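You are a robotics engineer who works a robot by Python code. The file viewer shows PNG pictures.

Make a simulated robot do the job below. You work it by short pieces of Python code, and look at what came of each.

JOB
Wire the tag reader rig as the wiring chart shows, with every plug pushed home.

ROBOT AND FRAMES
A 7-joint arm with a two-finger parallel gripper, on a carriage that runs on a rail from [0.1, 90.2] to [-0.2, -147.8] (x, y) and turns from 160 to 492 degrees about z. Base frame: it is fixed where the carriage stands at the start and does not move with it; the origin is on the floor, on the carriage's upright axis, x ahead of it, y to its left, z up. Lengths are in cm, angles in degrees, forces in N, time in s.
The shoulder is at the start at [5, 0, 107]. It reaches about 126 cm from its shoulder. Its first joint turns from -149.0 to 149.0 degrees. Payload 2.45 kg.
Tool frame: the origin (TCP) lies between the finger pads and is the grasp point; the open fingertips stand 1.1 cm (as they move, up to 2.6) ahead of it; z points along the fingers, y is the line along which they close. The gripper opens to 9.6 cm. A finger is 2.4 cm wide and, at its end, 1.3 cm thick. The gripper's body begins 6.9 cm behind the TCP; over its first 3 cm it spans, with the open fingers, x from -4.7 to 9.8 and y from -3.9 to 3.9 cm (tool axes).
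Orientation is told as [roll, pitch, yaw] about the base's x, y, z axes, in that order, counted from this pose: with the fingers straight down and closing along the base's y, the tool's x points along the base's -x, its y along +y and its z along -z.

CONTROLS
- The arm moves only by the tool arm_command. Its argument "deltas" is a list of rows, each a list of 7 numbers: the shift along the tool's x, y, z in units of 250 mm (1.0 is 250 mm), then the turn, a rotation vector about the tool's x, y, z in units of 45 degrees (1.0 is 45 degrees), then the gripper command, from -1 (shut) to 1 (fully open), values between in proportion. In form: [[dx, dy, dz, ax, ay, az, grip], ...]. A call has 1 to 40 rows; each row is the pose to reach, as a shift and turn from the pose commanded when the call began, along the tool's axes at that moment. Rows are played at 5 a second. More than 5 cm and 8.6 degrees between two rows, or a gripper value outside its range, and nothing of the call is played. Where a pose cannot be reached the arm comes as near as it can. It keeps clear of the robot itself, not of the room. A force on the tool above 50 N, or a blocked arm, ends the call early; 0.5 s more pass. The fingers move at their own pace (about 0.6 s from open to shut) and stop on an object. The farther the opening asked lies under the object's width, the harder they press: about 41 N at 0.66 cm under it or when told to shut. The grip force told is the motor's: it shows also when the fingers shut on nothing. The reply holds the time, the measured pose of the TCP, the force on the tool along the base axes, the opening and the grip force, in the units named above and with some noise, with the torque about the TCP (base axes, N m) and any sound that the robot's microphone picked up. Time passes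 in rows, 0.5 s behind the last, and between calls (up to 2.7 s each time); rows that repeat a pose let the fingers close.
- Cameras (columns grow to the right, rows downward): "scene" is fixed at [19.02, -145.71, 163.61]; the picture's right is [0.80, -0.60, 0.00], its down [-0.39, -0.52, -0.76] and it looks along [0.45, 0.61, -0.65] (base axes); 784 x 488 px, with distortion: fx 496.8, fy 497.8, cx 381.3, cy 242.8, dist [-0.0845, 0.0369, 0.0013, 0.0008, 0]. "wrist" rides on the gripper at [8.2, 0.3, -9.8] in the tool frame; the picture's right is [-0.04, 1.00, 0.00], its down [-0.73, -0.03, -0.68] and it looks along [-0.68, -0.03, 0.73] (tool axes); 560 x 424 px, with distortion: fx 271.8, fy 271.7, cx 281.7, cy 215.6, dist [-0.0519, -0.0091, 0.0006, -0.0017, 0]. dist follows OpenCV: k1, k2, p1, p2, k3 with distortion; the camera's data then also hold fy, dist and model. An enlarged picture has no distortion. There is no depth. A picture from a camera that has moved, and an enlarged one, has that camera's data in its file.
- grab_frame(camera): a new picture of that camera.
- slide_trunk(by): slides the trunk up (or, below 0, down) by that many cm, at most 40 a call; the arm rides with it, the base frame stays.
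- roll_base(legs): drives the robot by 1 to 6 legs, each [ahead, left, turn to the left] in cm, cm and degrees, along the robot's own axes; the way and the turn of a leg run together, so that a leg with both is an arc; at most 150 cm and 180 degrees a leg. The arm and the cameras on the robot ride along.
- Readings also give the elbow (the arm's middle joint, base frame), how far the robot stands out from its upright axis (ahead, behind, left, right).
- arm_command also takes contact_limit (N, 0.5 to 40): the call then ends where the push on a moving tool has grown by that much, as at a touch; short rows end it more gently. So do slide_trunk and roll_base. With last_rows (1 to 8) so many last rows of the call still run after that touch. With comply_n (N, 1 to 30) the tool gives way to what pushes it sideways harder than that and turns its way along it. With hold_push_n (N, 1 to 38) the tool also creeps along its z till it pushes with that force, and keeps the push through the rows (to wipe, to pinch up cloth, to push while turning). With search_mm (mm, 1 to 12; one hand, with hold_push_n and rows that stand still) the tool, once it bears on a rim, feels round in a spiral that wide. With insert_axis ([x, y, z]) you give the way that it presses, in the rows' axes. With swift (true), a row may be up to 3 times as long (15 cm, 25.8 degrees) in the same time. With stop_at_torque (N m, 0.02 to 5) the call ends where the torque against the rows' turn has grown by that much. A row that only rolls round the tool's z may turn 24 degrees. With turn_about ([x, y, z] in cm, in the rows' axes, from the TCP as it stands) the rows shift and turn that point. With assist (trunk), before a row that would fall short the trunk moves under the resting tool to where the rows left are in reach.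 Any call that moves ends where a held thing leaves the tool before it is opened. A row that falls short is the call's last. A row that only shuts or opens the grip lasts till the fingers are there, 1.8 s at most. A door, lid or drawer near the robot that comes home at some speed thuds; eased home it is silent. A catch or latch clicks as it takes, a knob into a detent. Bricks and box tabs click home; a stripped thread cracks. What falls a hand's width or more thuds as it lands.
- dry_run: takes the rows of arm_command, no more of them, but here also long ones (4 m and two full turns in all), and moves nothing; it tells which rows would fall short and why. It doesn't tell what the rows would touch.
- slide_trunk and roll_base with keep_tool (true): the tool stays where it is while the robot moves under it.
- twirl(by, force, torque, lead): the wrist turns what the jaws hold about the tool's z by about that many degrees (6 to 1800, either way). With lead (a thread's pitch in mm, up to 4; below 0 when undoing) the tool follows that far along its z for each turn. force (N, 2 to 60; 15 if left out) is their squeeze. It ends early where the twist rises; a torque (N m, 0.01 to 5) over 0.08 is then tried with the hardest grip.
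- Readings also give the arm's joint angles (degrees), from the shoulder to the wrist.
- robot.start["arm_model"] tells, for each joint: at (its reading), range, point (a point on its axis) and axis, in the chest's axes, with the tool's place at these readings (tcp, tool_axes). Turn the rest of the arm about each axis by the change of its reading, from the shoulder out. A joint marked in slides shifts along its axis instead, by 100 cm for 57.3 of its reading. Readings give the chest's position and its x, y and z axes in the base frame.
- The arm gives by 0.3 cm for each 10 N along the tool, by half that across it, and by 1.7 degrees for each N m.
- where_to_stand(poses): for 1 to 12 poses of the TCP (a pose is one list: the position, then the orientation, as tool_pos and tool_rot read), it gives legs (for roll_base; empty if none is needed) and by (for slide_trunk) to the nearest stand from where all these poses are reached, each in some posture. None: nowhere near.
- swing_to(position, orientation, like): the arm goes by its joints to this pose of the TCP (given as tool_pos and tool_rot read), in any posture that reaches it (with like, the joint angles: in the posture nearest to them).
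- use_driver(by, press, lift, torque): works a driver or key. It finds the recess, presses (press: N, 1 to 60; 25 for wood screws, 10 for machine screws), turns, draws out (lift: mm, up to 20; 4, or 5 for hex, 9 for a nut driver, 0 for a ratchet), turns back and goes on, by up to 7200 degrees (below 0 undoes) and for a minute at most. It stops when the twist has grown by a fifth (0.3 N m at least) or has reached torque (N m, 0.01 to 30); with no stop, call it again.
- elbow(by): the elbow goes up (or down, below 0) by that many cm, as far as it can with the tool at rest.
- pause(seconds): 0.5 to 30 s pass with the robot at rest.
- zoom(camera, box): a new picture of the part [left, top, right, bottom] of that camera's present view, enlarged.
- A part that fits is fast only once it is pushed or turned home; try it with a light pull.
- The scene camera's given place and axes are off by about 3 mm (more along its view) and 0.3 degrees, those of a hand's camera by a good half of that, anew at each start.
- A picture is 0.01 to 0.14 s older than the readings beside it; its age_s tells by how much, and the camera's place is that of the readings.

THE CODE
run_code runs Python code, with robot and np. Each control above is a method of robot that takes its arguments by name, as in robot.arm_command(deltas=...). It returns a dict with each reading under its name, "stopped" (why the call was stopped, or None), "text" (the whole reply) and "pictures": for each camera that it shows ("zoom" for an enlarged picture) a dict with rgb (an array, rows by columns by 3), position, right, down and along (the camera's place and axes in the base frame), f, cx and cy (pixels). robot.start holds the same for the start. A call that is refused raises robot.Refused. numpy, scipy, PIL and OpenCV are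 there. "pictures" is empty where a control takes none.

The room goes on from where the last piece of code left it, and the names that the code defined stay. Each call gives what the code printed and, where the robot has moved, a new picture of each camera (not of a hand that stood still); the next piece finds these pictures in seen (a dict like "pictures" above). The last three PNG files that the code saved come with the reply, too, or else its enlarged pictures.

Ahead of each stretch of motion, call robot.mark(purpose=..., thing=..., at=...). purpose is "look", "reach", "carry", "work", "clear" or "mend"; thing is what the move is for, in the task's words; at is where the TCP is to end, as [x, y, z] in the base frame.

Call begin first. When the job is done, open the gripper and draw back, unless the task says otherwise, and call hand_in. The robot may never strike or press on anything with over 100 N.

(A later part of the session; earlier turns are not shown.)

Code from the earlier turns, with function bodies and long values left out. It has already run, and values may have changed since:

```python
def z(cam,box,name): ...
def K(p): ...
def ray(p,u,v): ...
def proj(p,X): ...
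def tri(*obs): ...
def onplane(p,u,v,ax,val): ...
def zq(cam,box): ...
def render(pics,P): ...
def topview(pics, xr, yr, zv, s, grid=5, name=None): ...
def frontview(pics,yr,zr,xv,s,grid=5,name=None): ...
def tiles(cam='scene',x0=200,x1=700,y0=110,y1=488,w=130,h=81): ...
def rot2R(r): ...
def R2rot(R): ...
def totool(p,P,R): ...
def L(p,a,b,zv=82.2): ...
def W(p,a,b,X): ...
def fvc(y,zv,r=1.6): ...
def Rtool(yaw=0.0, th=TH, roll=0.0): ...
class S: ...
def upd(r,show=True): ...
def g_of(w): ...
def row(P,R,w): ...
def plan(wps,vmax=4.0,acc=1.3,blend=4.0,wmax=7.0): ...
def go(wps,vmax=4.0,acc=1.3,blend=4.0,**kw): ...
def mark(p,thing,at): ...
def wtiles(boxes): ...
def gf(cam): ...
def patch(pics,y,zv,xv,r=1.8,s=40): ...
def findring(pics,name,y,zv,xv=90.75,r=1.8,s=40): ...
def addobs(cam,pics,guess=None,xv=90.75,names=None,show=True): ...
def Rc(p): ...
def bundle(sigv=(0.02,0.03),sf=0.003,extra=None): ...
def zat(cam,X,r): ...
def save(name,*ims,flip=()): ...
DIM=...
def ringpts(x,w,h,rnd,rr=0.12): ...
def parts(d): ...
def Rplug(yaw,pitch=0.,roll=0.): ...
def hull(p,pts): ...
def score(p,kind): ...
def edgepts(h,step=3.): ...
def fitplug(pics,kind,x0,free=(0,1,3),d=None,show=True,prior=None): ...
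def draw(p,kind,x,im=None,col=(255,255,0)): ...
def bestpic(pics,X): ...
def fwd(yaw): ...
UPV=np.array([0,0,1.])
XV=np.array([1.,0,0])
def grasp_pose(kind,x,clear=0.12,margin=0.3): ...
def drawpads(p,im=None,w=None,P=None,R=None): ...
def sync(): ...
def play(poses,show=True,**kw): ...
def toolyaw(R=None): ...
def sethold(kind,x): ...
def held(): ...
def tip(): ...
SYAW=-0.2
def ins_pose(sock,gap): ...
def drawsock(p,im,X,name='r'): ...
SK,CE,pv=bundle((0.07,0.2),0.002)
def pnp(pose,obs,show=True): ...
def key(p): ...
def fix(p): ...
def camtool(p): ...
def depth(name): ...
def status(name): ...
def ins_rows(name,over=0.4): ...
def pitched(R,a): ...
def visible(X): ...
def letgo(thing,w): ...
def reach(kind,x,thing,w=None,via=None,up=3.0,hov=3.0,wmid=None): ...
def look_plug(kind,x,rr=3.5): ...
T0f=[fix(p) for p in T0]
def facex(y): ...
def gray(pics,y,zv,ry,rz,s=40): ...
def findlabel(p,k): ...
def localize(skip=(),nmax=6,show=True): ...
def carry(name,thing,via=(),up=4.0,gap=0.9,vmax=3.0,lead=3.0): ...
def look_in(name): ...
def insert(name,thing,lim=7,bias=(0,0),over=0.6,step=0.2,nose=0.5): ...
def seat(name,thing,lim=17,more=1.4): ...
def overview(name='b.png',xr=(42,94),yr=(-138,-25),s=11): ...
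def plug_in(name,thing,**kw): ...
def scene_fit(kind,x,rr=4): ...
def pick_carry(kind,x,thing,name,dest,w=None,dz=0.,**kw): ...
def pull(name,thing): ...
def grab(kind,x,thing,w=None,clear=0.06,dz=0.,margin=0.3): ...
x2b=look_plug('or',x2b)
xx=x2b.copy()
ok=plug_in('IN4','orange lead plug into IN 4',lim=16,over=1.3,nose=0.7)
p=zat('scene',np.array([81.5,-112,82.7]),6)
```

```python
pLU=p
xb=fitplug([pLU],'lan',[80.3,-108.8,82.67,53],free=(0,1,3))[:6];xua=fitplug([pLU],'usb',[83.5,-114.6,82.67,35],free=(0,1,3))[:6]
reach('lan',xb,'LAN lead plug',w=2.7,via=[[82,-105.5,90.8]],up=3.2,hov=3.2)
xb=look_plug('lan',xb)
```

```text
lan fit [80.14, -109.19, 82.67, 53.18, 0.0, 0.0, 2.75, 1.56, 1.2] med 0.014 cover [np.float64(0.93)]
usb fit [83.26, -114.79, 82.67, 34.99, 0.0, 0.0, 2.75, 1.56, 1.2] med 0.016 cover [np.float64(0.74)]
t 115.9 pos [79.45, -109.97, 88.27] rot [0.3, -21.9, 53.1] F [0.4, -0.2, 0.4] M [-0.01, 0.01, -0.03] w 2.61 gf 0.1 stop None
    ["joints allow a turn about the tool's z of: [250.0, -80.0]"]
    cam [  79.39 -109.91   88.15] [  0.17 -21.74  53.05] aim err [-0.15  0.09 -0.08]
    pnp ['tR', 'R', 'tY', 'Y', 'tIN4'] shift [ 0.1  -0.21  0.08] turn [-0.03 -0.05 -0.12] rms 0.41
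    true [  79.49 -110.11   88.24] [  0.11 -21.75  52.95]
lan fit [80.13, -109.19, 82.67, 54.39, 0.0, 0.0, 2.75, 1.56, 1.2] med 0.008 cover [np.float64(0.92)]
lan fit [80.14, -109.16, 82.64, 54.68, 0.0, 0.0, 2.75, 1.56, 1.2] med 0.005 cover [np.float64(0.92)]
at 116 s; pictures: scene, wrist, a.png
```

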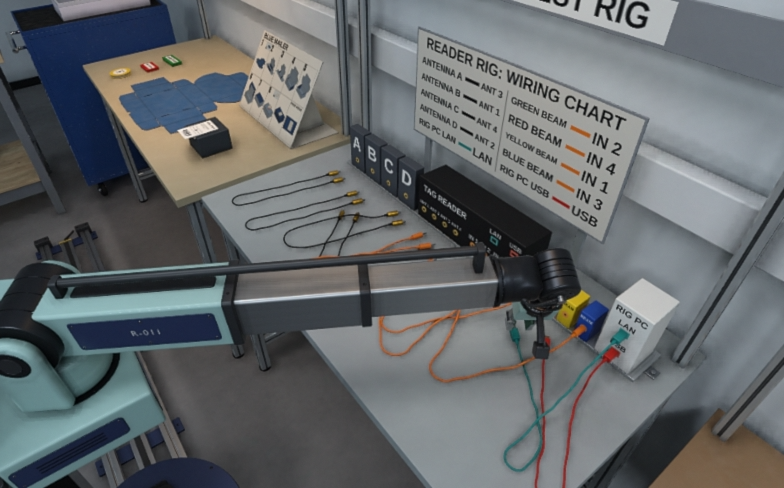

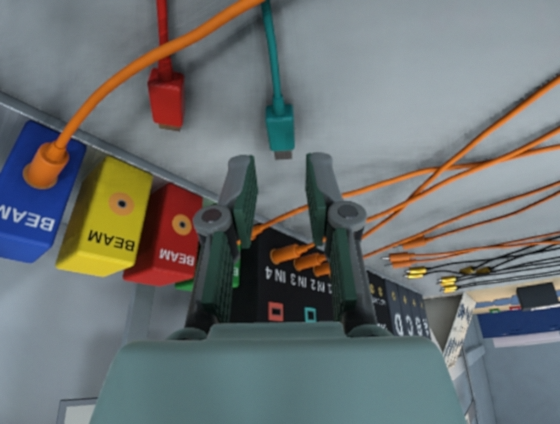

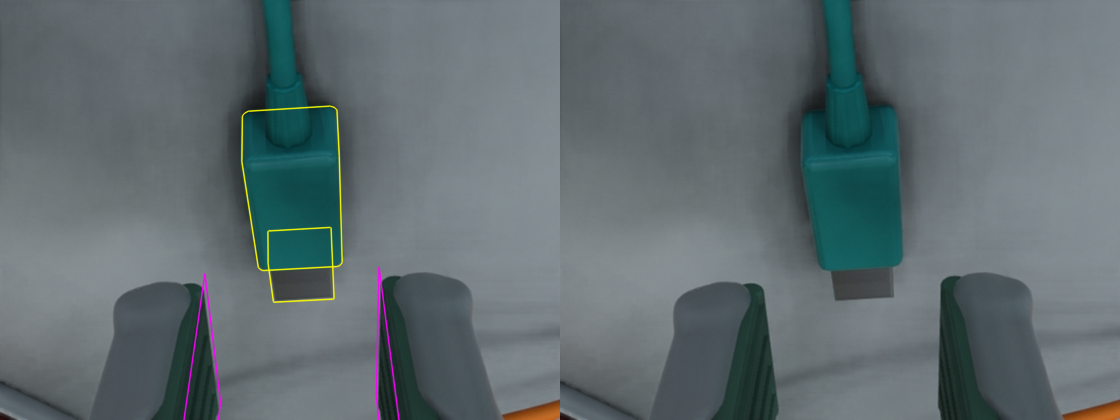

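```python
pick_carry('lan',xb,'LAN lead plug','LAN','reader LAN',up=5.5,lead=2.5,via=[[80,-100,93.3]],vmax=2.5)
T=overview('c.png')
```

```text
t 118.0 pos [79.52, -109.98, 85.07] rot [0.4, -22.4, 54.5] F [0.3, 0.2, -0.3] M [0.02, 0.01, 0.0] w 2.61 gf 0.0 stop None
    ["joints allow a turn about the tool's z of: [250.0, -80.0]"]
    cam [  79.61 -110.06   85.04] [  0.26 -22.27  54.55] aim err [ 0.07 -0.05  0.01]
t 118.8 pos [79.52, -109.98, 85.05] rot [0.4, -22.4, 54.5] F [-0.5, 0.7, 1.2] M [0.03, 0.01, 0.03] w 1.59 gf 40.7 stop None
    ['mean force: [0.19, 0.18, 0.03]', "joints allow a turn about the tool's z of: [250.0, -80.0]"]
    cam [  79.61 -110.06   85.03] [  0.26 -22.27  54.55] aim err [ 0.    0.   -0.01]
    pnp ['R', 'Y', 'tR', 'tY', 'ANT2', 'ANT1'] shift [ 0.01 -0.13  0.07] turn [-0.08 -0.04 -0.15] rms 0.40
    true [  79.61 -110.19   85.09] [  0.17 -22.23  54.43]
lan fit [80.26, -109.26, 82.67, 54.5, 0.0, 0.0, 2.75, 1.56, 1.2] med 0.015 cover [np.float64(0.71)]
in hand [-0.13  0.    2.67] [ 0.    0.23 -0.16]
lan fit [80.05, -109.58, 82.94, 54.5, -2.05, 0.0, 2.75, 1.56, 1.2] med 0.012 cover [np.float64(0.78)]
t 122.6 pos [85.47, -91.49, 93.63] rot [0.3, -21.9, -0.1] F [0.1, -1.0, 0.2] M [0.03, 0.0, -0.03] w 1.59 gf 41.0 stop None
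    ["joints allow a turn about the tool's z of: [180.0, -150.0]"]
    cam [ 85.68 -91.43  93.71] [  0.29 -21.9    0.01] aim err [ 0.13  0.53 -0.2 ]
    pnp ['tUSB', 'USB', 'tIN1', 'tIN4', 'IN1', 'tT2'] shift [-0.15 -0.15  0.01] turn [ 0.1   0.13 -0.13] rms 0.43
    true [ 85.53 -91.58  93.73] [  0.4  -21.77  -0.16]
    tip depth -0.94 of 1.15, off y 0.40 z -0.21
at 123 s; pictures: scene, wrist, b.png, a.png, c.png
```

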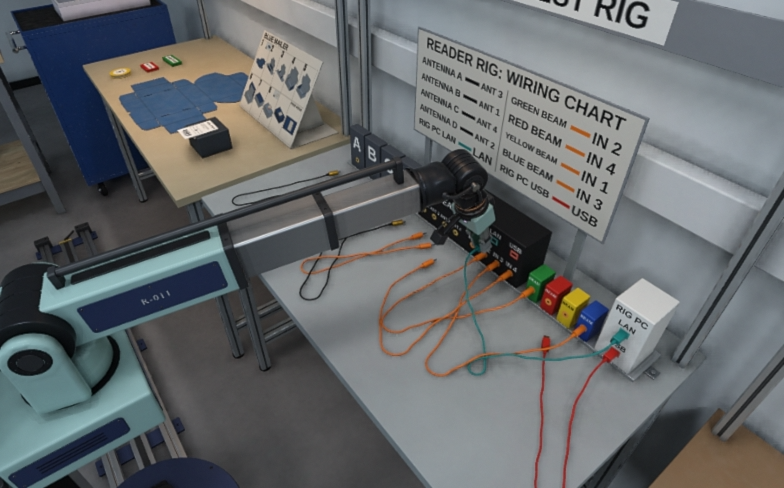

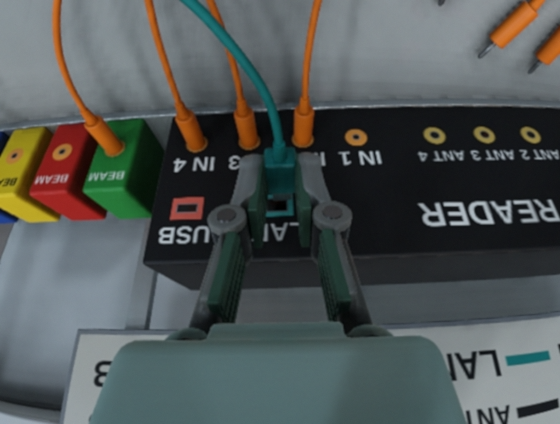

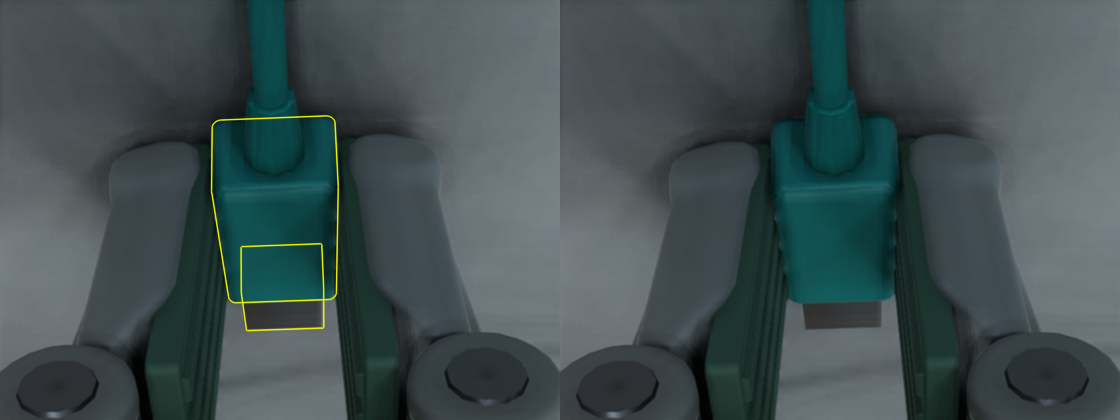

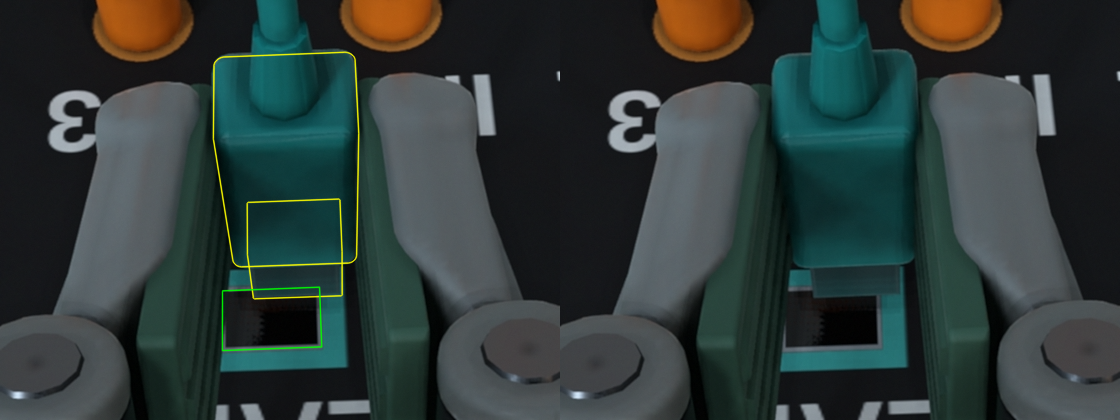

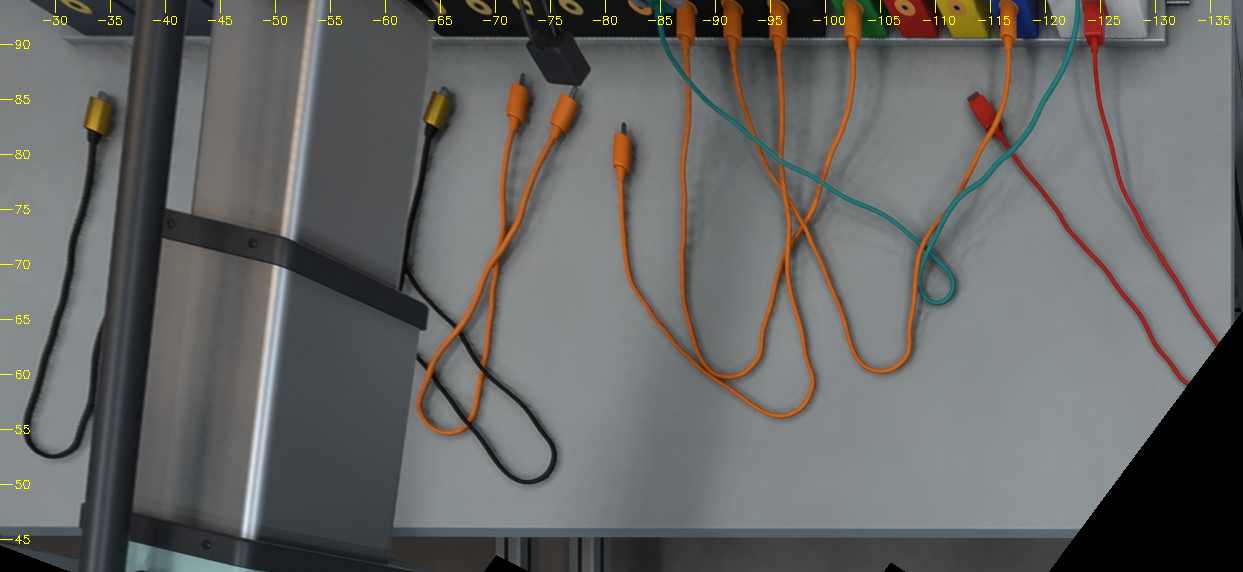

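```python
ok=plug_in('LAN','LAN lead plug into reader LAN')
if ok: letgo('LAN lead plug',2.5)
p=zat('scene',np.array([81.5,-114,82.7]),7);save('b.png',p)
```

```text
t 124.5 pos [86.1, -92.13, 94.1] rot [0.0, -21.9, -0.4] F [-1.5, 0.4, 0.5] M [-0.01, 0.04, 0.01] w 1.59 gf 41.2 stop stopped in row 7: the force on the tool changed by as much as was asked; the commanded pose now lies on the row's line, as far along as the tool got
    ["joints allow a turn about the tool's z of: [180.0, -150.0]", "stopped in row 7: the force on the tool changed by as much as was asked; the commanded pose now lies on the row's line, as far along as the tool got"]
    cam [ 86.34 -92.13  94.11] [ -0.01 -21.92  -0.34] aim err [-1.86 -0.16  0.2 ]
    pnp ['tUSB', 'USB', 'tIN4', 'tIN1', 'IN1', 'tT2'] shift [-0.03 -0.03 -0.01] turn [ 0.07  0.14 -0.12] rms 0.44
    true [ 86.31 -92.16  94.1 ] [  0.07 -21.79  -0.49]
    tip depth -0.16 of 1.15, off y -0.22 z 0.16
AT THE MOUTH
at 124 s; pictures: scene, wrist, a.png, b.png
```

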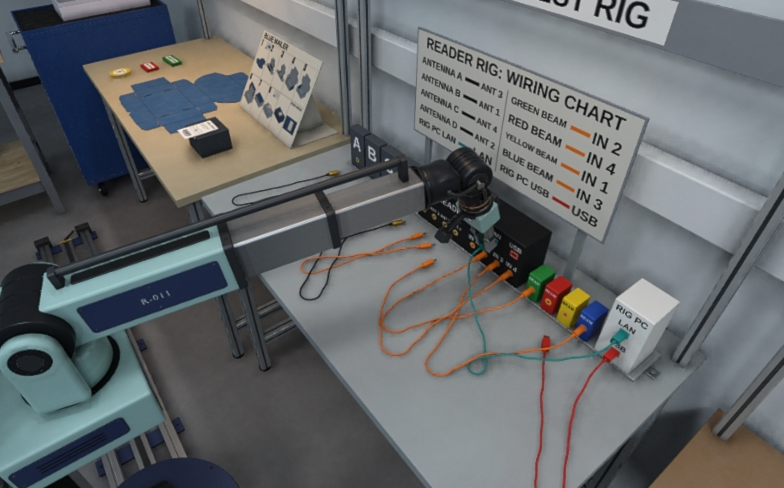

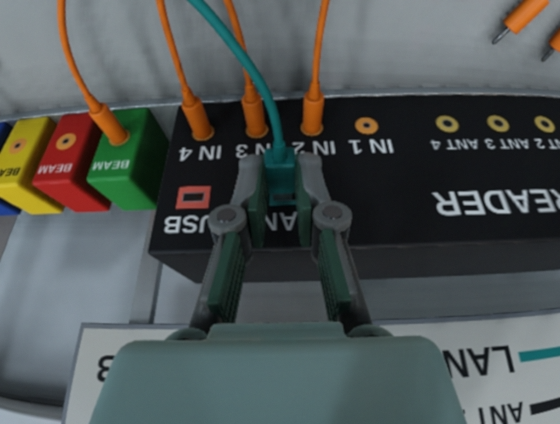

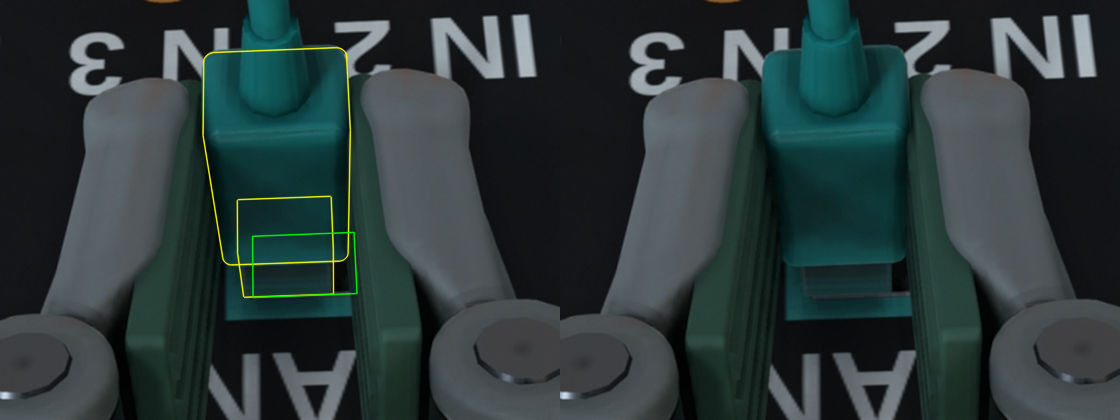

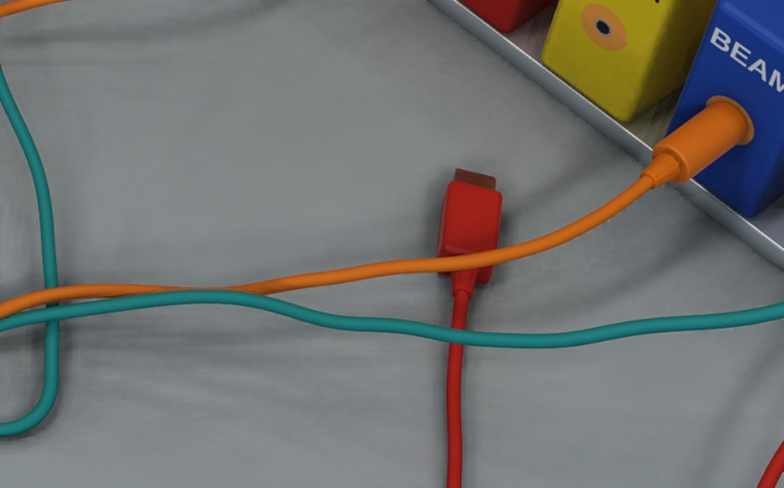

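```python
def nudge(name,thing,d,lim=7):
    f=fwd(SYAW);d=np.array([0,d[0],d[1]]);pin=DIM[S.kind]['pin'];mark('work',thing,S.P+d+f*pin)
    rows=[(S.P+d-f*0.06,S.R,0),(S.P+d,S.R,0)]+[(S.P+d+f*a,S.R,0) for a in np.arange(0.2,pin+0.7,0.2)]
    r=play(rows,contact_limit=lim);localize(skip=[name]);look_in(name);return r
def finish(name,thing,r):
    if 'heard' not in r['text']:
        if depth(name)<0.25: print('AT THE MOUTH');return False
        r=seat(name,thing)
    if 'heard' in r['text']:
        ok=pull(name,thing)
        if ok: S.done.add(name)
        return ok
    print('NO SNAP');return False
GAIN=0.7
def plug_in(name,thing,bias=(0,0),**kw):
    e=tip()-SK[name];b=(bias[0]+(1-GAIN)*e[1],bias[1]+(1-GAIN)*e[2])
    return finish(name,thing,insert(name,thing,bias=b,**kw))
r=nudge('LAN','LAN lead plug into reader LAN',(0.19,-0.11))
ok=finish('LAN','LAN lead plug into reader LAN',r)
if ok: letgo('LAN lead plug',2.5)
p=zat('scene',np.array([81.5,-114,82.7]),7);save('b.png',p)
```

```text
t 127.0 pos [87.11, -91.91, 94.0] rot [0.2, -22.3, -0.4] F [1.4, 0.0, 0.2] M [-0.04, -0.01, -0.04] w 1.59 gf 40.9 stop stopped in row 10: the force on the tool changed by as much as was asked; the commanded pose now lies on the row's line, as far along as the tool got
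    ["joints allow a turn about the tool's z of: [180.0, -150.0]", "stopped in row 10: the force on the tool changed by as much as was asked; the commanded pose now lies on the row's line, as far along as the tool got"]
    cam [ 87.09 -91.92  93.96] [  0.18 -22.23  -0.39] aim err [-1.01  0.06 -0.03]
    pnp ['tUSB', 'USB', 'tIN1', 'tIN4', 'IN1', 'tT2'] shift [ 0.04 -0.03 -0.03] turn [ 0.01  0.16 -0.13] rms 0.60
    true [ 87.13 -91.95  93.93] [  0.19 -22.07  -0.52]
    tip depth 0.67 of 1.15, off y -0.00 z 0.01
t 128.9 pos [87.46, -91.95, 94.06] rot [0.1, -22.1, -0.3] F [-1.8, -1.4, 0.2] M [-0.03, 0.08, -0.02] w 1.59 gf 40.6 stop stopped in row 7: the force on the tool changed by as much as was asked; the commanded pose now lies on the row's line, as far along as the tool got
    ["joints allow a turn about the tool's z of: [180.0, -150.0]", 'heard: snap', "stopped in row 7: the force on the tool changed by as much as was asked; the commanded pose now lies on the row's line, as far along as the tool got"]
    cam [ 87.5  -91.94  93.88] [ -0.02 -22.29  -0.23] aim err [-1.38  0.02 -0.05]
    pnp ['tUSB', 'tIN2', 'USB', 'tIN1', 'tIN4', 'IN1'] shift [ 0.07 -0.01  0.05] turn [ 0.07  0.05 -0.05] rms 0.51
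    true [ 87.57 -91.95  93.94] [  0.05 -22.24  -0.31]
    tip depth 1.11 of 1.15, off y 0.01 z 0.02
t 129.8 pos [87.43, -91.94, 94.03] rot [0.1, -22.8, -0.3] F [1.5, -2.0, -3.2] M [-0.07, 0.08, -0.03] w 1.59 gf 41.4 stop None
    ['mean force: [1.31, -2.15, -1.4]', "joints allow a turn about the tool's z of: [180.0, -150.0]"]
    cam [ 87.63 -91.88  93.78] [ -0.1  -22.75  -0.28] aim err [ 0.31  0.06 -0.08]
    pnp ['tUSB', 'tIN2', 'USB', 'tIN1', 'tIN4', 'IN1'] shift [-0.08 -0.05  0.12] turn [ 0.12  0.03 -0.1 ] rms 0.40
    true [ 87.54 -91.94  93.9 ] [  0.04 -22.72  -0.43]
    tip depth 1.11 of 1.15, off y 0.01 z 0.02
    pull: moved 0.00 HOLDS
t 130.6 pos [87.51, -91.79, 94.03] rot [0.1, -22.8, -0.3] F [0.6, 0.4, -1.0] M [-0.03, 0.0, -0.01] w 2.49 gf 0.1 stop None
    ['mean force: [0.79, -0.53, -1.13]', "joints allow a turn about the tool's z of: [180.0, -150.0]"]
    cam [ 87.39 -91.74  93.88] [  0.   -22.72  -0.27] aim err [-0.15  0.19 -0.02]
at 131 s; pictures: scene, wrist, a.png, b.png
```

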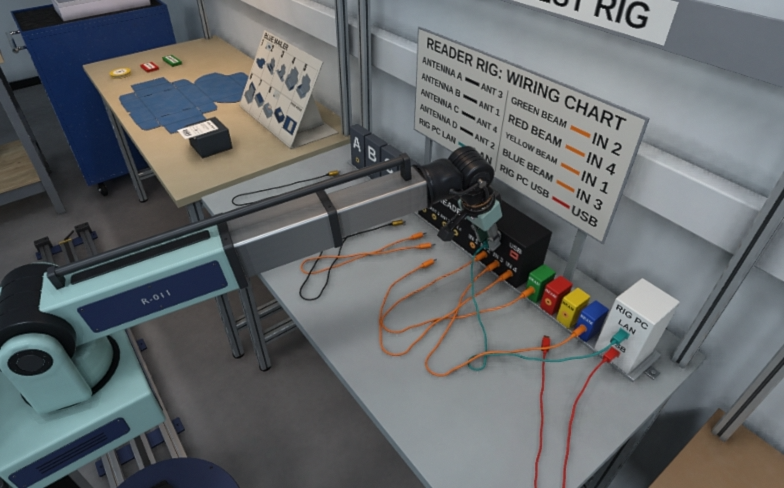

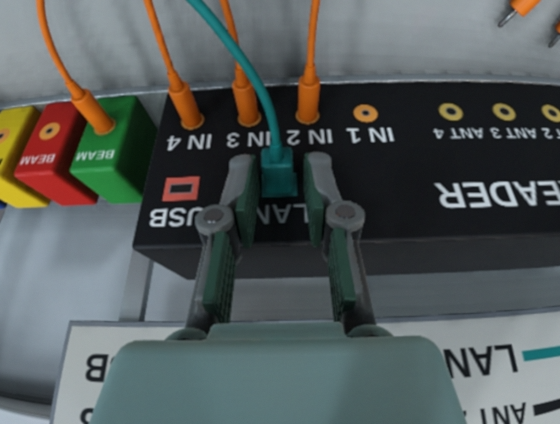

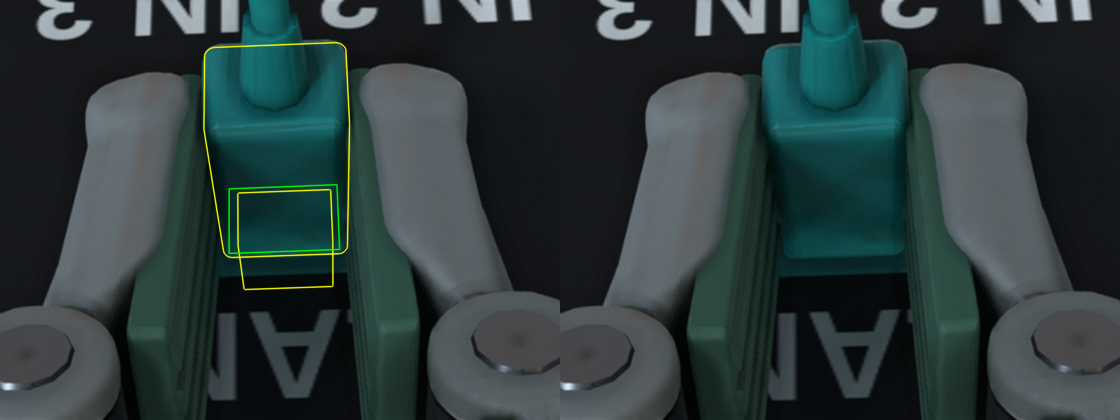

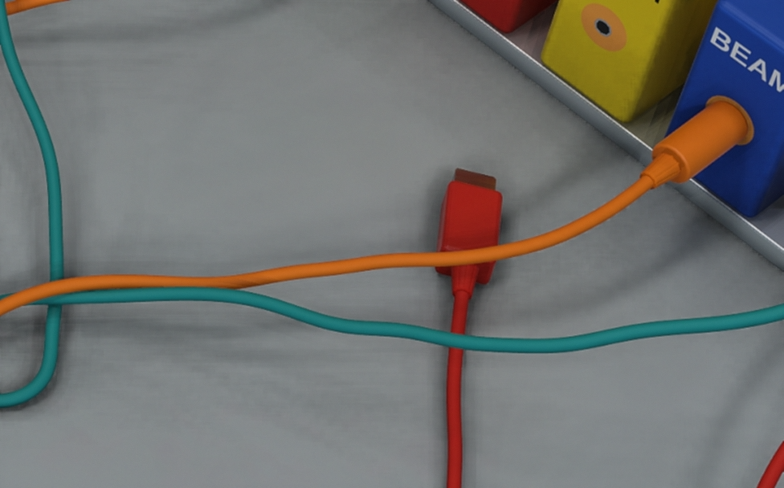

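```python
Pg,Rg=grasp_pose('usb',xua,clear=0.06);H=Pg+UPV*3.6+fwd(xua[3])*1.5;mark('reach','USB lead plug',Pg)
go([(S.P-S.R[:,2]*3.2,S.R,S.w),(np.array([84.5,-107,95.5]),Rtool(20),2.5),(H+UPV*3,Rg,2.5),(H,Rg,2.5)],vmax=3.5,acc=1.0,blend=3);localize()
xua=look_plug('usb',xua,rr=4.5)
p=zat('scene',np.array([81.5,-114,84]),7);save('b.png',p)
```

```text
t 133.5 pos [83.49, -114.68, 88.62] rot [0.0, -22.0, 35.1] F [0.8, 0.9, -0.7] M [0.0, 0.0, -0.01] w 2.49 gf 0.1 stop None
    ["joints allow a turn about the tool's z of: [240.0, -100.0]"]
    cam [  83.62 -114.81   88.65] [ -0.34 -22.18  35.36] aim err [-0.04 -0.3   0.02]
    pnp ['tBl', 'tPUSB', 'tIN4', 'USB', 'tIN3', 'tIN2'] shift [-0.03 -0.08  0.  ] turn [-0.02  0.08 -0.11] rms 0.33
    true [  83.58 -114.89   88.66] [ -0.3  -22.1   35.24]
usb fit [83.27, -114.8, 82.67, 34.83, 0.0, 0.0, 2.75, 1.56, 1.2] med 0.005 cover [np.float64(0.71)]
usb fit [83.36, -114.73, 82.54, 36.83, 0.0, 0.0, 2.75, 1.56, 1.2] med 0.017 cover [np.float64(0.73)]
at 134 s; pictures: scene, wrist, a.png, b.png
```

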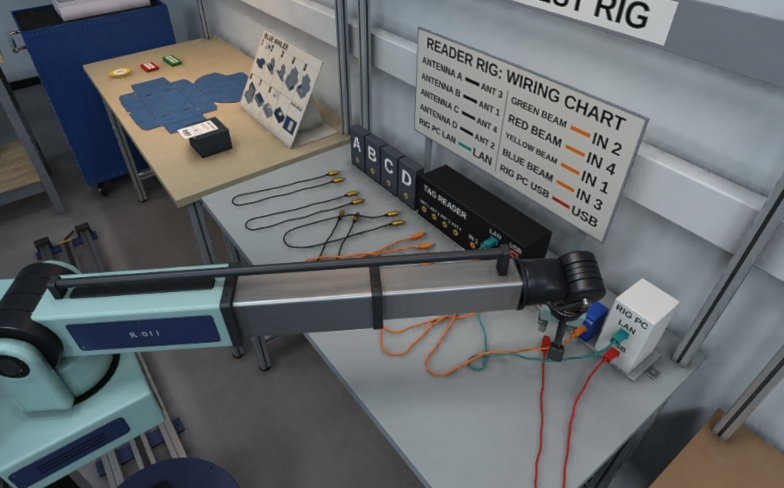

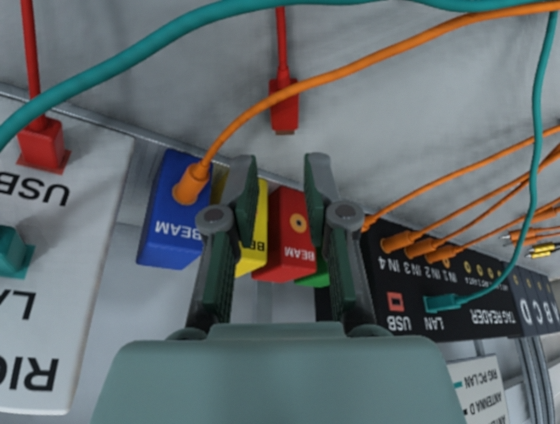

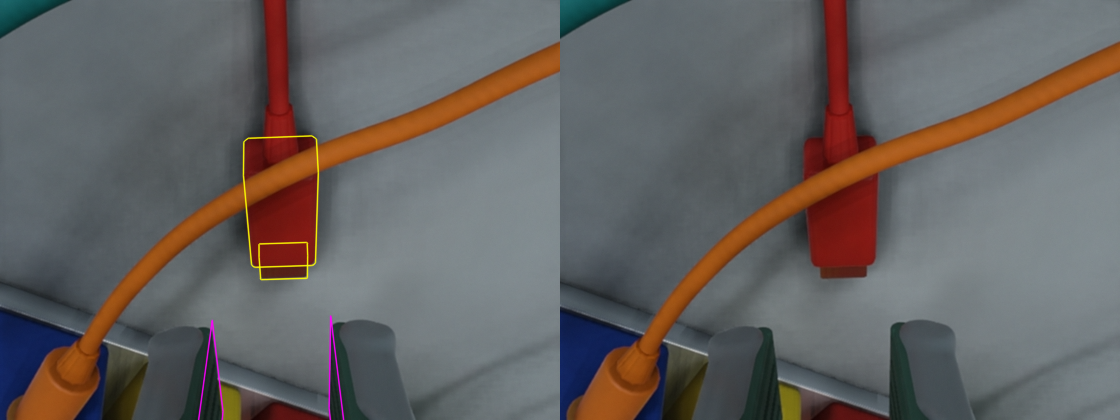

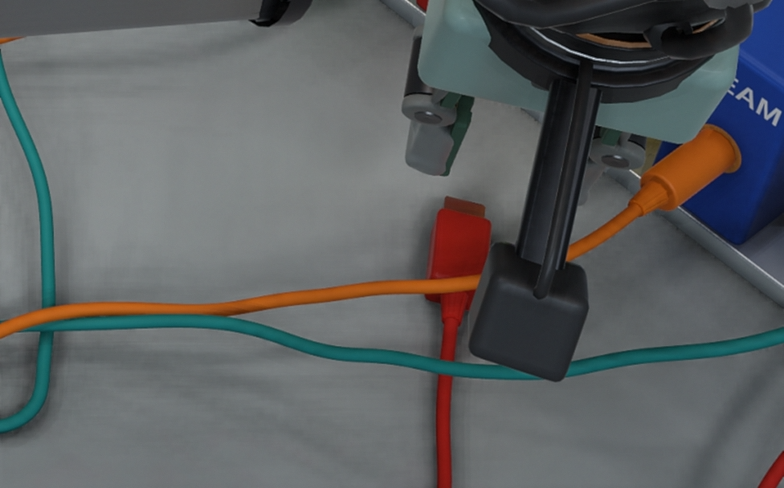

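```python
def grab(kind,x,thing,w=None,clear=0.06,dz=0.,margin=0.3,via=None):
    w=w or S.w;Pg,Rg=grasp_pose(kind,x,clear=clear,margin=margin);Pg[2]+=dz;mark('reach',thing,Pg)
    ps=plan([(Pg+v,Rg,w) for v in (via or [])]+[(Pg,Rg,w)],vmax=1.2,acc=0.5,blend=1.0);ps=[(p,R,w) for p,R,_ in ps]
    r=play(ps+[(Pg,Rg,w)],contact_limit=6)
    if r['stopped']: print('TOUCHED on the way down');localize();return None
    r=play([(S.P,S.R,0.)]);localize()
    S.h=zat('wrist',np.array(x[:3]),2.8)
    c=S.P+S.R@(S.R.T@(np.array(x[:3])-S.P)*[1,0,1])
    xf=fitplug([S.h],kind,[c[0],c[1],x[2],toolyaw(),x[4]],free=(0,1));sethold(kind,xf)
    save('a.png',draw(S.h,kind,xf),S.h);return xf
xg=grab('usb',xua,'USB lead plug',via=[fwd(xua[3])*1.3+UPV*0.9])
p=zat('scene',np.array([80,-116,84]),8);save('b.png',p)
```

```text
t 136.0 pos [82.49, -115.06, 84.99] rot [-0.1, -21.9, 34.8] F [0.9, 0.3, 0.3] M [-0.05, 0.0, 0.03] w 2.49 gf 0.1 stop None
    ["joints allow a turn about the tool's z of: [240.0, -100.0]"]
    cam [  82.6  -114.99   85.04] [ -0.27 -22.11  34.8 ] aim err [0.17 0.38 0.01]
t 136.5 pos [82.48, -115.07, 84.98] rot [0.4, -21.9, 34.6] F [0.4, 0.5, 0.2] M [0.01, 0.03, 0.03] w 1.57 gf 40.8 stop None
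    ['mean force: [0.41, 0.05, 0.05]', "joints allow a turn about the tool's z of: [240.0, -100.0]"]
    cam [  82.54 -115.16   85.05] [  0.22 -21.83  34.6 ] aim err [-0.06 -0.17  0.01]
    pnp ['tBl', 'tIN4', 'tIN3', 'tIN2', 'tIN1', 'ANT4'] shift [ 0.06 -0.02 -0.02] turn [-0.04  0.04 -0.11] rms 0.36
    true [  82.61 -115.18   85.03] [  0.22 -21.77  34.5 ]
usb fit [83.23, -114.74, 82.67, 34.58, 0.0, 0.0, 2.75, 1.56, 1.2] med 0.019 cover [np.float64(0.8)]
in hand [ 0.17 -0.    2.48] [ 0.   -0.23 -0.2 ]
at 137 s; pictures: scene, wrist, a.png, b.png
```

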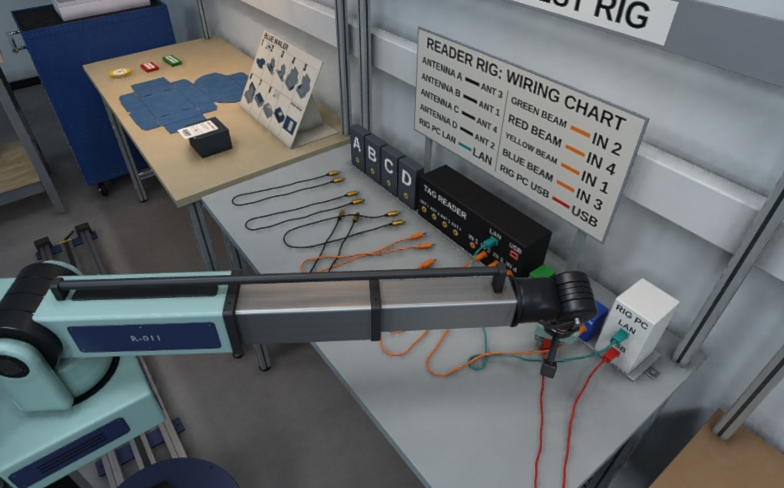

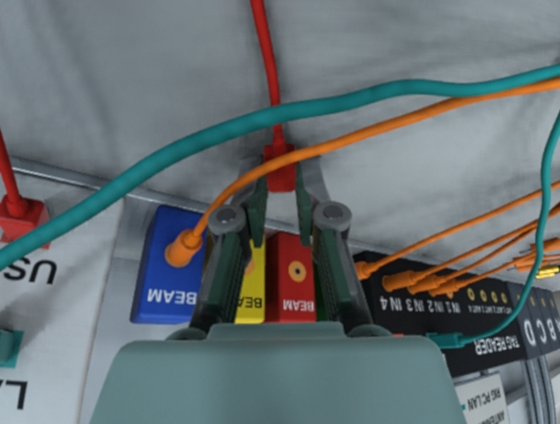

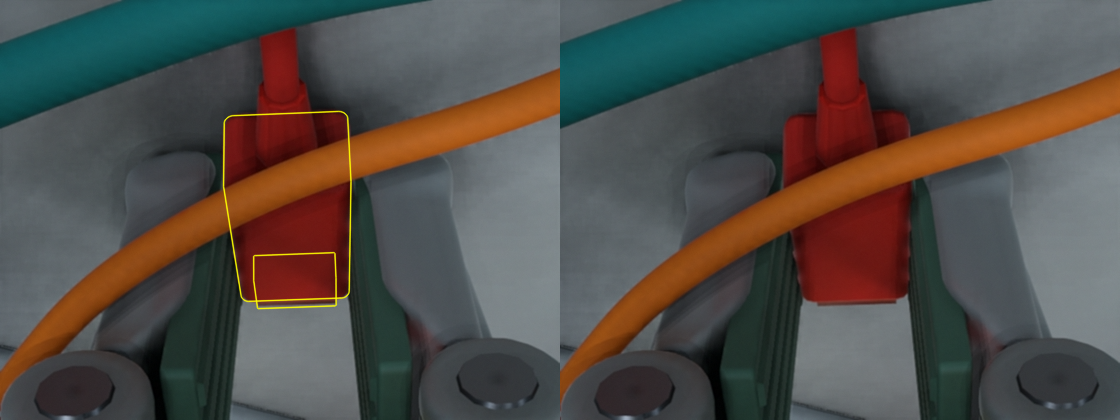

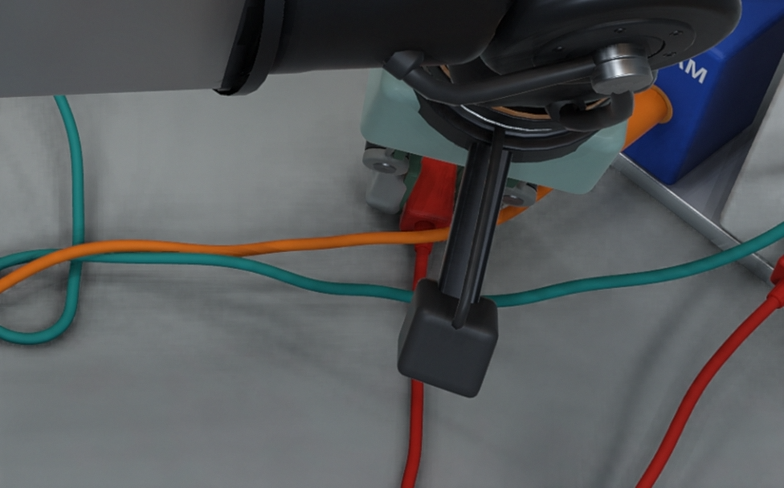

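```python
P1,R1=ins_pose(SK['USB'],0.9);P2,_=ins_pose(SK['USB'],2.2);mark('carry','USB lead plug to reader USB',P1)
go([(np.array([83.9,-112.3,86.3]),Rtool(38),0),(np.array([84.2,-108.3,90.8]),Rtool(28),0),(np.array([84.3,-102,94.2]),Rtool(10),0),(P2,R1,0),(P1,R1,0)],vmax=2.2,acc=0.6,blend=2.5)
localize(skip=['USB']);look_in('USB');T=overview('c.png')
```

```text
t 139.8 pos [86.02, -97.9, 93.81] rot [0.4, -21.8, -0.2] F [0.3, -1.1, 0.4] M [0.0, -0.01, 0.02] w 1.57 gf 40.9 stop None
    ["joints allow a turn about the tool's z of: [190.0, -150.0]"]
    cam [ 86.2  -97.94  93.65] [  0.25 -21.83  -0.  ] aim err [-0.07  0.03 -0.2 ]
    pnp ['tLAN', 'tG', 'tR', 'tIN1', 'R', 'IN1'] shift [-0.1  -0.05  0.2 ] turn [ 0.13  0.11 -0.14] rms 0.45
    true [ 86.11 -97.99  93.85] [  0.39 -21.72  -0.19]
    tip depth -1.07 of 0.78, off y -0.01 z -0.01
at 140 s; pictures: scene, wrist, a.png, c.png
```

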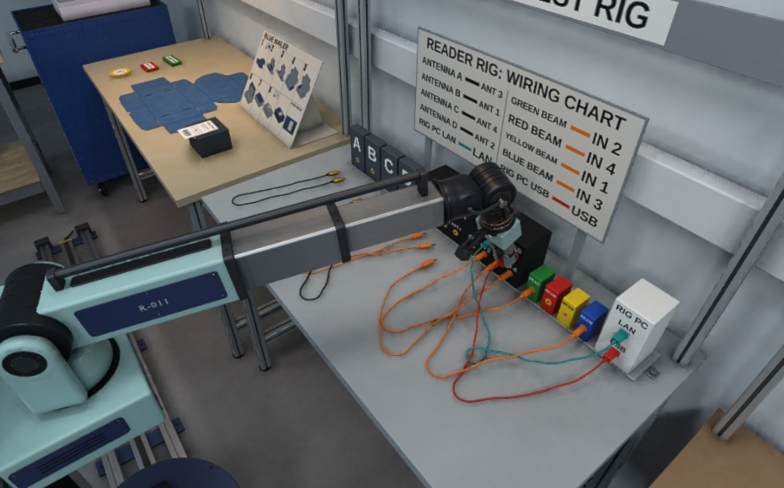

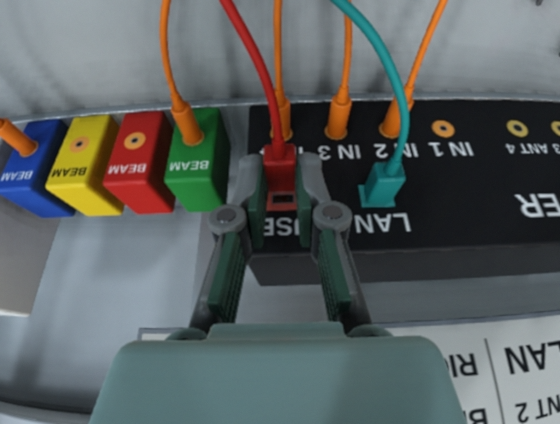

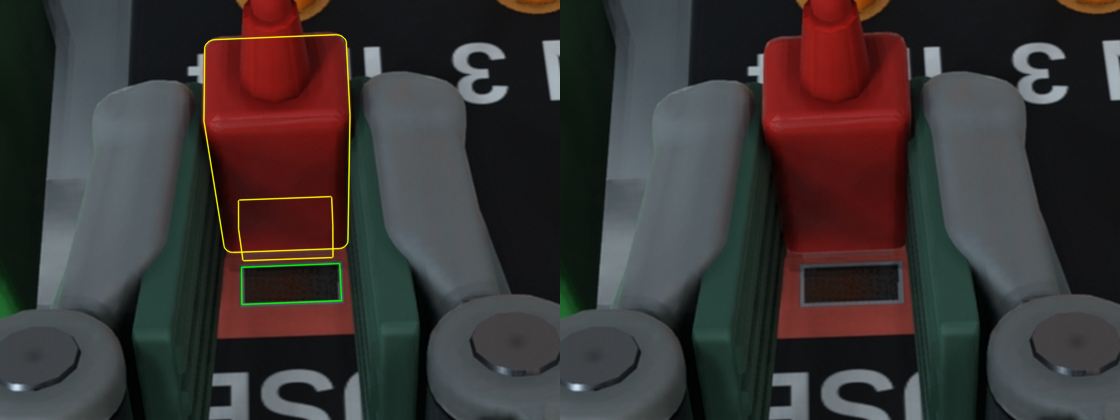

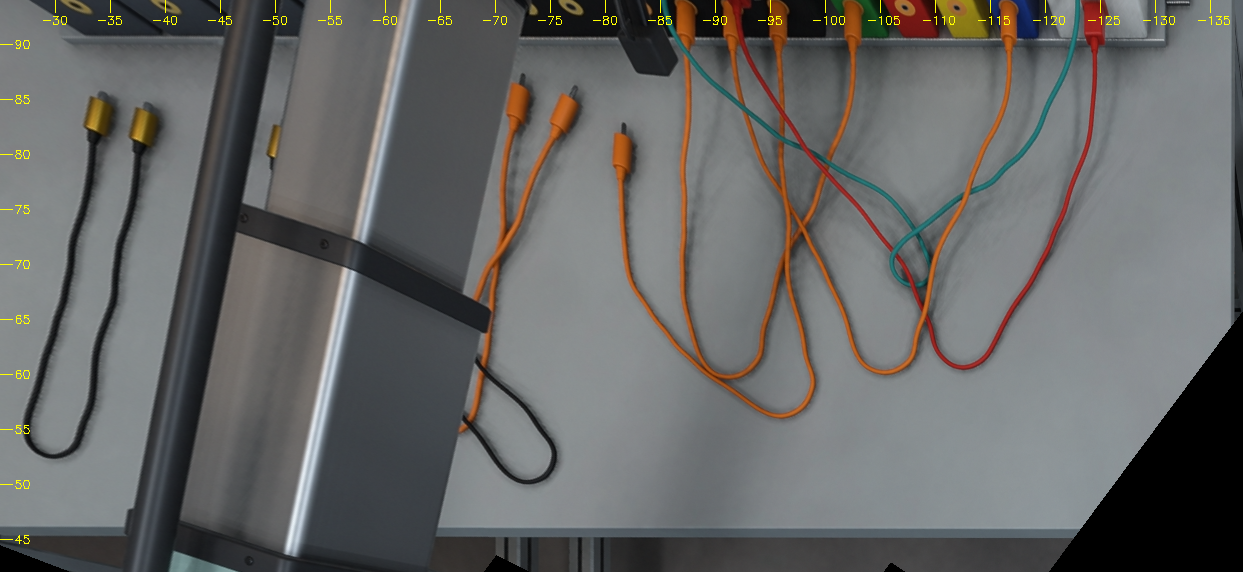

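```python
ok=plug_in('USB','USB lead plug into reader USB',bias=(0.02,-0.02),nose=0.2)
print('TCP to face',SK['USB'][0]-S.P[0])
```

```text
t 142.1 pos [87.43, -97.76, 93.97] rot [0.0, -22.2, -0.6] F [-0.7, -1.0, -1.6] M [-0.02, 0.02, -0.05] w 1.57 gf 41.5 stop stopped in row 9: the force on the tool changed by as much as was asked; the commanded pose now lies on the row's line, as far along as the tool got
    ["joints allow a turn about the tool's z of: [190.0, -150.0]", "stopped in row 9: the force on the tool changed by as much as was asked; the commanded pose now lies on the row's line, as far along as the tool got"]
    cam [ 87.38 -97.89  93.83] [ -0.03 -22.12  -0.44] aim err [-1.17  0.06 -0.  ]
    pnp ['tLAN', 'tIN3', 'tG', 'tR', 'tIN1', 'R'] shift [ 0.09 -0.02  0.02] turn [ 0.02  0.05 -0.2 ] rms 0.37
    true [ 87.47 -97.91  93.85] [ -0.01 -22.07  -0.65]
    tip depth 0.31 of 0.78, off y 0.02 z 0.01
t 144.0 pos [87.82, -97.88, 93.85] rot [0.2, -21.8, -0.3] F [-3.4, -2.2, -1.0] M [-0.02, 0.15, 0.01] w 1.57 gf 41.1 stop stopped in row 7: the force on the tool changed by as much as was asked; the commanded pose now lies on the row's line, as far along as the tool got
    ["joints allow a turn about the tool's z of: [190.0, -150.0]", 'heard: snap', "stopped in row 7: the force on the tool changed by as much as was asked; the commanded pose now lies on the row's line, as far along as the tool got"]
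    cam [ 87.84 -97.84  93.81] [  0.16 -22.01  -0.23] aim err [-1.38  0.08 -0.04]
    pnp ['tLAN', 'tIN3', 'tG', 'tR', 'tIN1', 'R'] shift [-0.02 -0.1   0.06] turn [-0.01  0.13 -0.2 ] rms 0.35
    true [ 87.82 -97.93  93.86] [  0.15 -21.87  -0.42]
    tip depth 0.65 of 0.78, off y 0.02 z 0.01
t 144.8 pos [87.78, -97.87, 93.81] rot [0.2, -22.9, -0.3] F [1.8, -2.4, -0.6] M [-0.04, -0.07, -0.06] w 1.57 gf 41.4 stop None
    ['mean force: [2.06, -1.99, -0.58]', "joints allow a turn about the tool's z of: [190.0, -150.0]"]
    cam [ 87.82 -97.98  93.77] [  0.11 -22.82  -0.28] aim err [ 0.34 -0.04  0.01]
    pnp ['tLAN', 'tIN3', 'tG', 'tR', 'tIN1', 'R'] shift [-0.04  0.05  0.05] turn [ 0.03  0.09 -0.19] rms 0.35
    true [ 87.79 -97.93  93.82] [  0.15 -22.73  -0.48]
    tip depth 0.65 of 0.78, off y 0.02 z 0.02
    pull: moved 0.00 HOLDS
TCP to face 2.3047594809718674
at 145 s; pictures: scene, wrist, a.png
```

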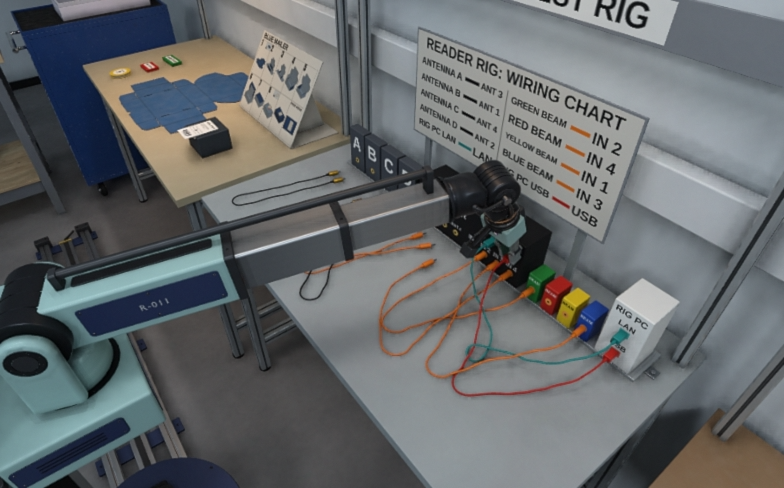

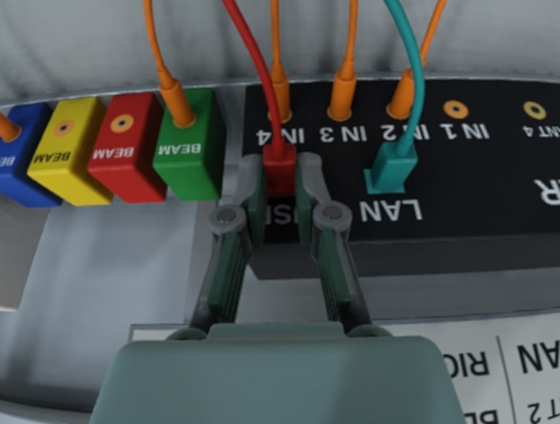

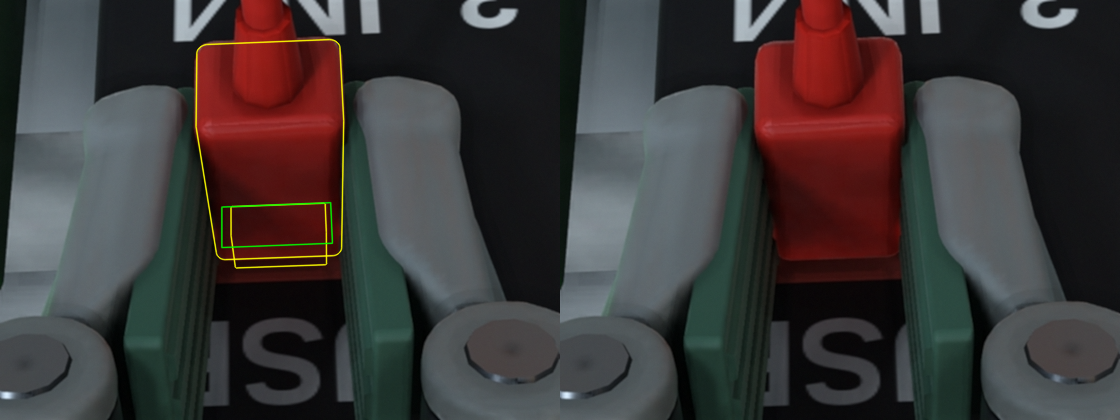

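```python
letgo('USB lead plug',2.5)
x2a=scene_fit('or',[79.8,-81.8,-2])
reach('or',x2a,'orange lead plug',w=2.4,up=3.5,via=[[83.5,-90,97],[79.5,-83,93]])
x2a=look_plug('or',x2a)
def seated(name,kind,pics):
    d=DIM[kind];x=np.r_[SK[name]-XV*d['L']/2,SYAW,0,0];xf=fitplug(pics,kind,x,free=(0,1,2),show=False)
    print(name,'offset from home',(xf[:3]-x[:3]).round(2));return xf
pu=zat('wrist',SK['USB']-XV*1.4,3);su=zat('scene',SK['USB']-XV*1.4,3)
pl=zat('wrist',SK['LAN']-XV*1.4,3);sl=zat('scene',SK['LAN']-XV*1.4,3)
xs=seated('USB','usb',[pu,su]);xl=seated('LAN','lan',[pl,sl])
save('b.png',draw(pu,'usb',xs),draw(su,'usb',xs));save('c.png',draw(pl,'lan',xl),draw(sl,'lan',xl))
```

```text
t 145.4 pos [87.67, -97.7, 93.8] rot [0.5, -22.4, -0.6] F [-1.0, 0.0, 0.6] M [0.0, 0.01, -0.01] w 2.47 gf 0.1 stop None
    ['mean force: [1.15, -0.82, -0.11]', "joints allow a turn about the tool's z of: [190.0, -150.0]"]
    cam [ 87.68 -97.84  93.79] [  0.44 -22.5   -0.49] aim err [-0.11  0.09 -0.03]
or fit [79.85, -81.79, 82.66, -6.36, 0.0, 0.0, 2.93, 1.27, 1.27] med 0.017 cover [np.float64(0.95)]
t 148.1 pos [78.84, -81.65, 87.93] rot [-0.2, -22.1, -6.0] F [0.4, 0.6, -0.2] M [0.03, 0.01, -0.03] w 2.4 gf 0.1 stop None
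    ["joints allow a turn about the tool's z of: [170.0, -170.0]"]
    cam [ 79.   -81.77  87.83] [ -0.18 -22.12  -5.97] aim err [ 0.07 -0.08 -0.2 ]
    pnp ['tANT3', 'ANT3', 'tANT2', 'ANT2', 'tIN3', 'tANT1'] shift [-0.07 -0.02  0.15] turn [ 0.01 -0.07 -0.05] rms 0.58
    true [ 78.93 -81.79  87.98] [ -0.17 -22.19  -6.02]
or fit [79.85, -81.81, 82.66, -4.72, 0.0, 0.0, 2.93, 1.27, 1.27] med 0.009 cover [np.float64(0.93)]
or fit [79.85, -81.81, 82.66, -4.97, 0.0, 0.0, 2.93, 1.27, 1.27] med 0.012 cover [np.float64(0.93)]
USB offset from home [-0.1   0.03 -0.08]
LAN offset from home [-0.01 -0.01 -0.04]
at 148 s; pictures: scene, wrist, a.png, b.png, c.png
```

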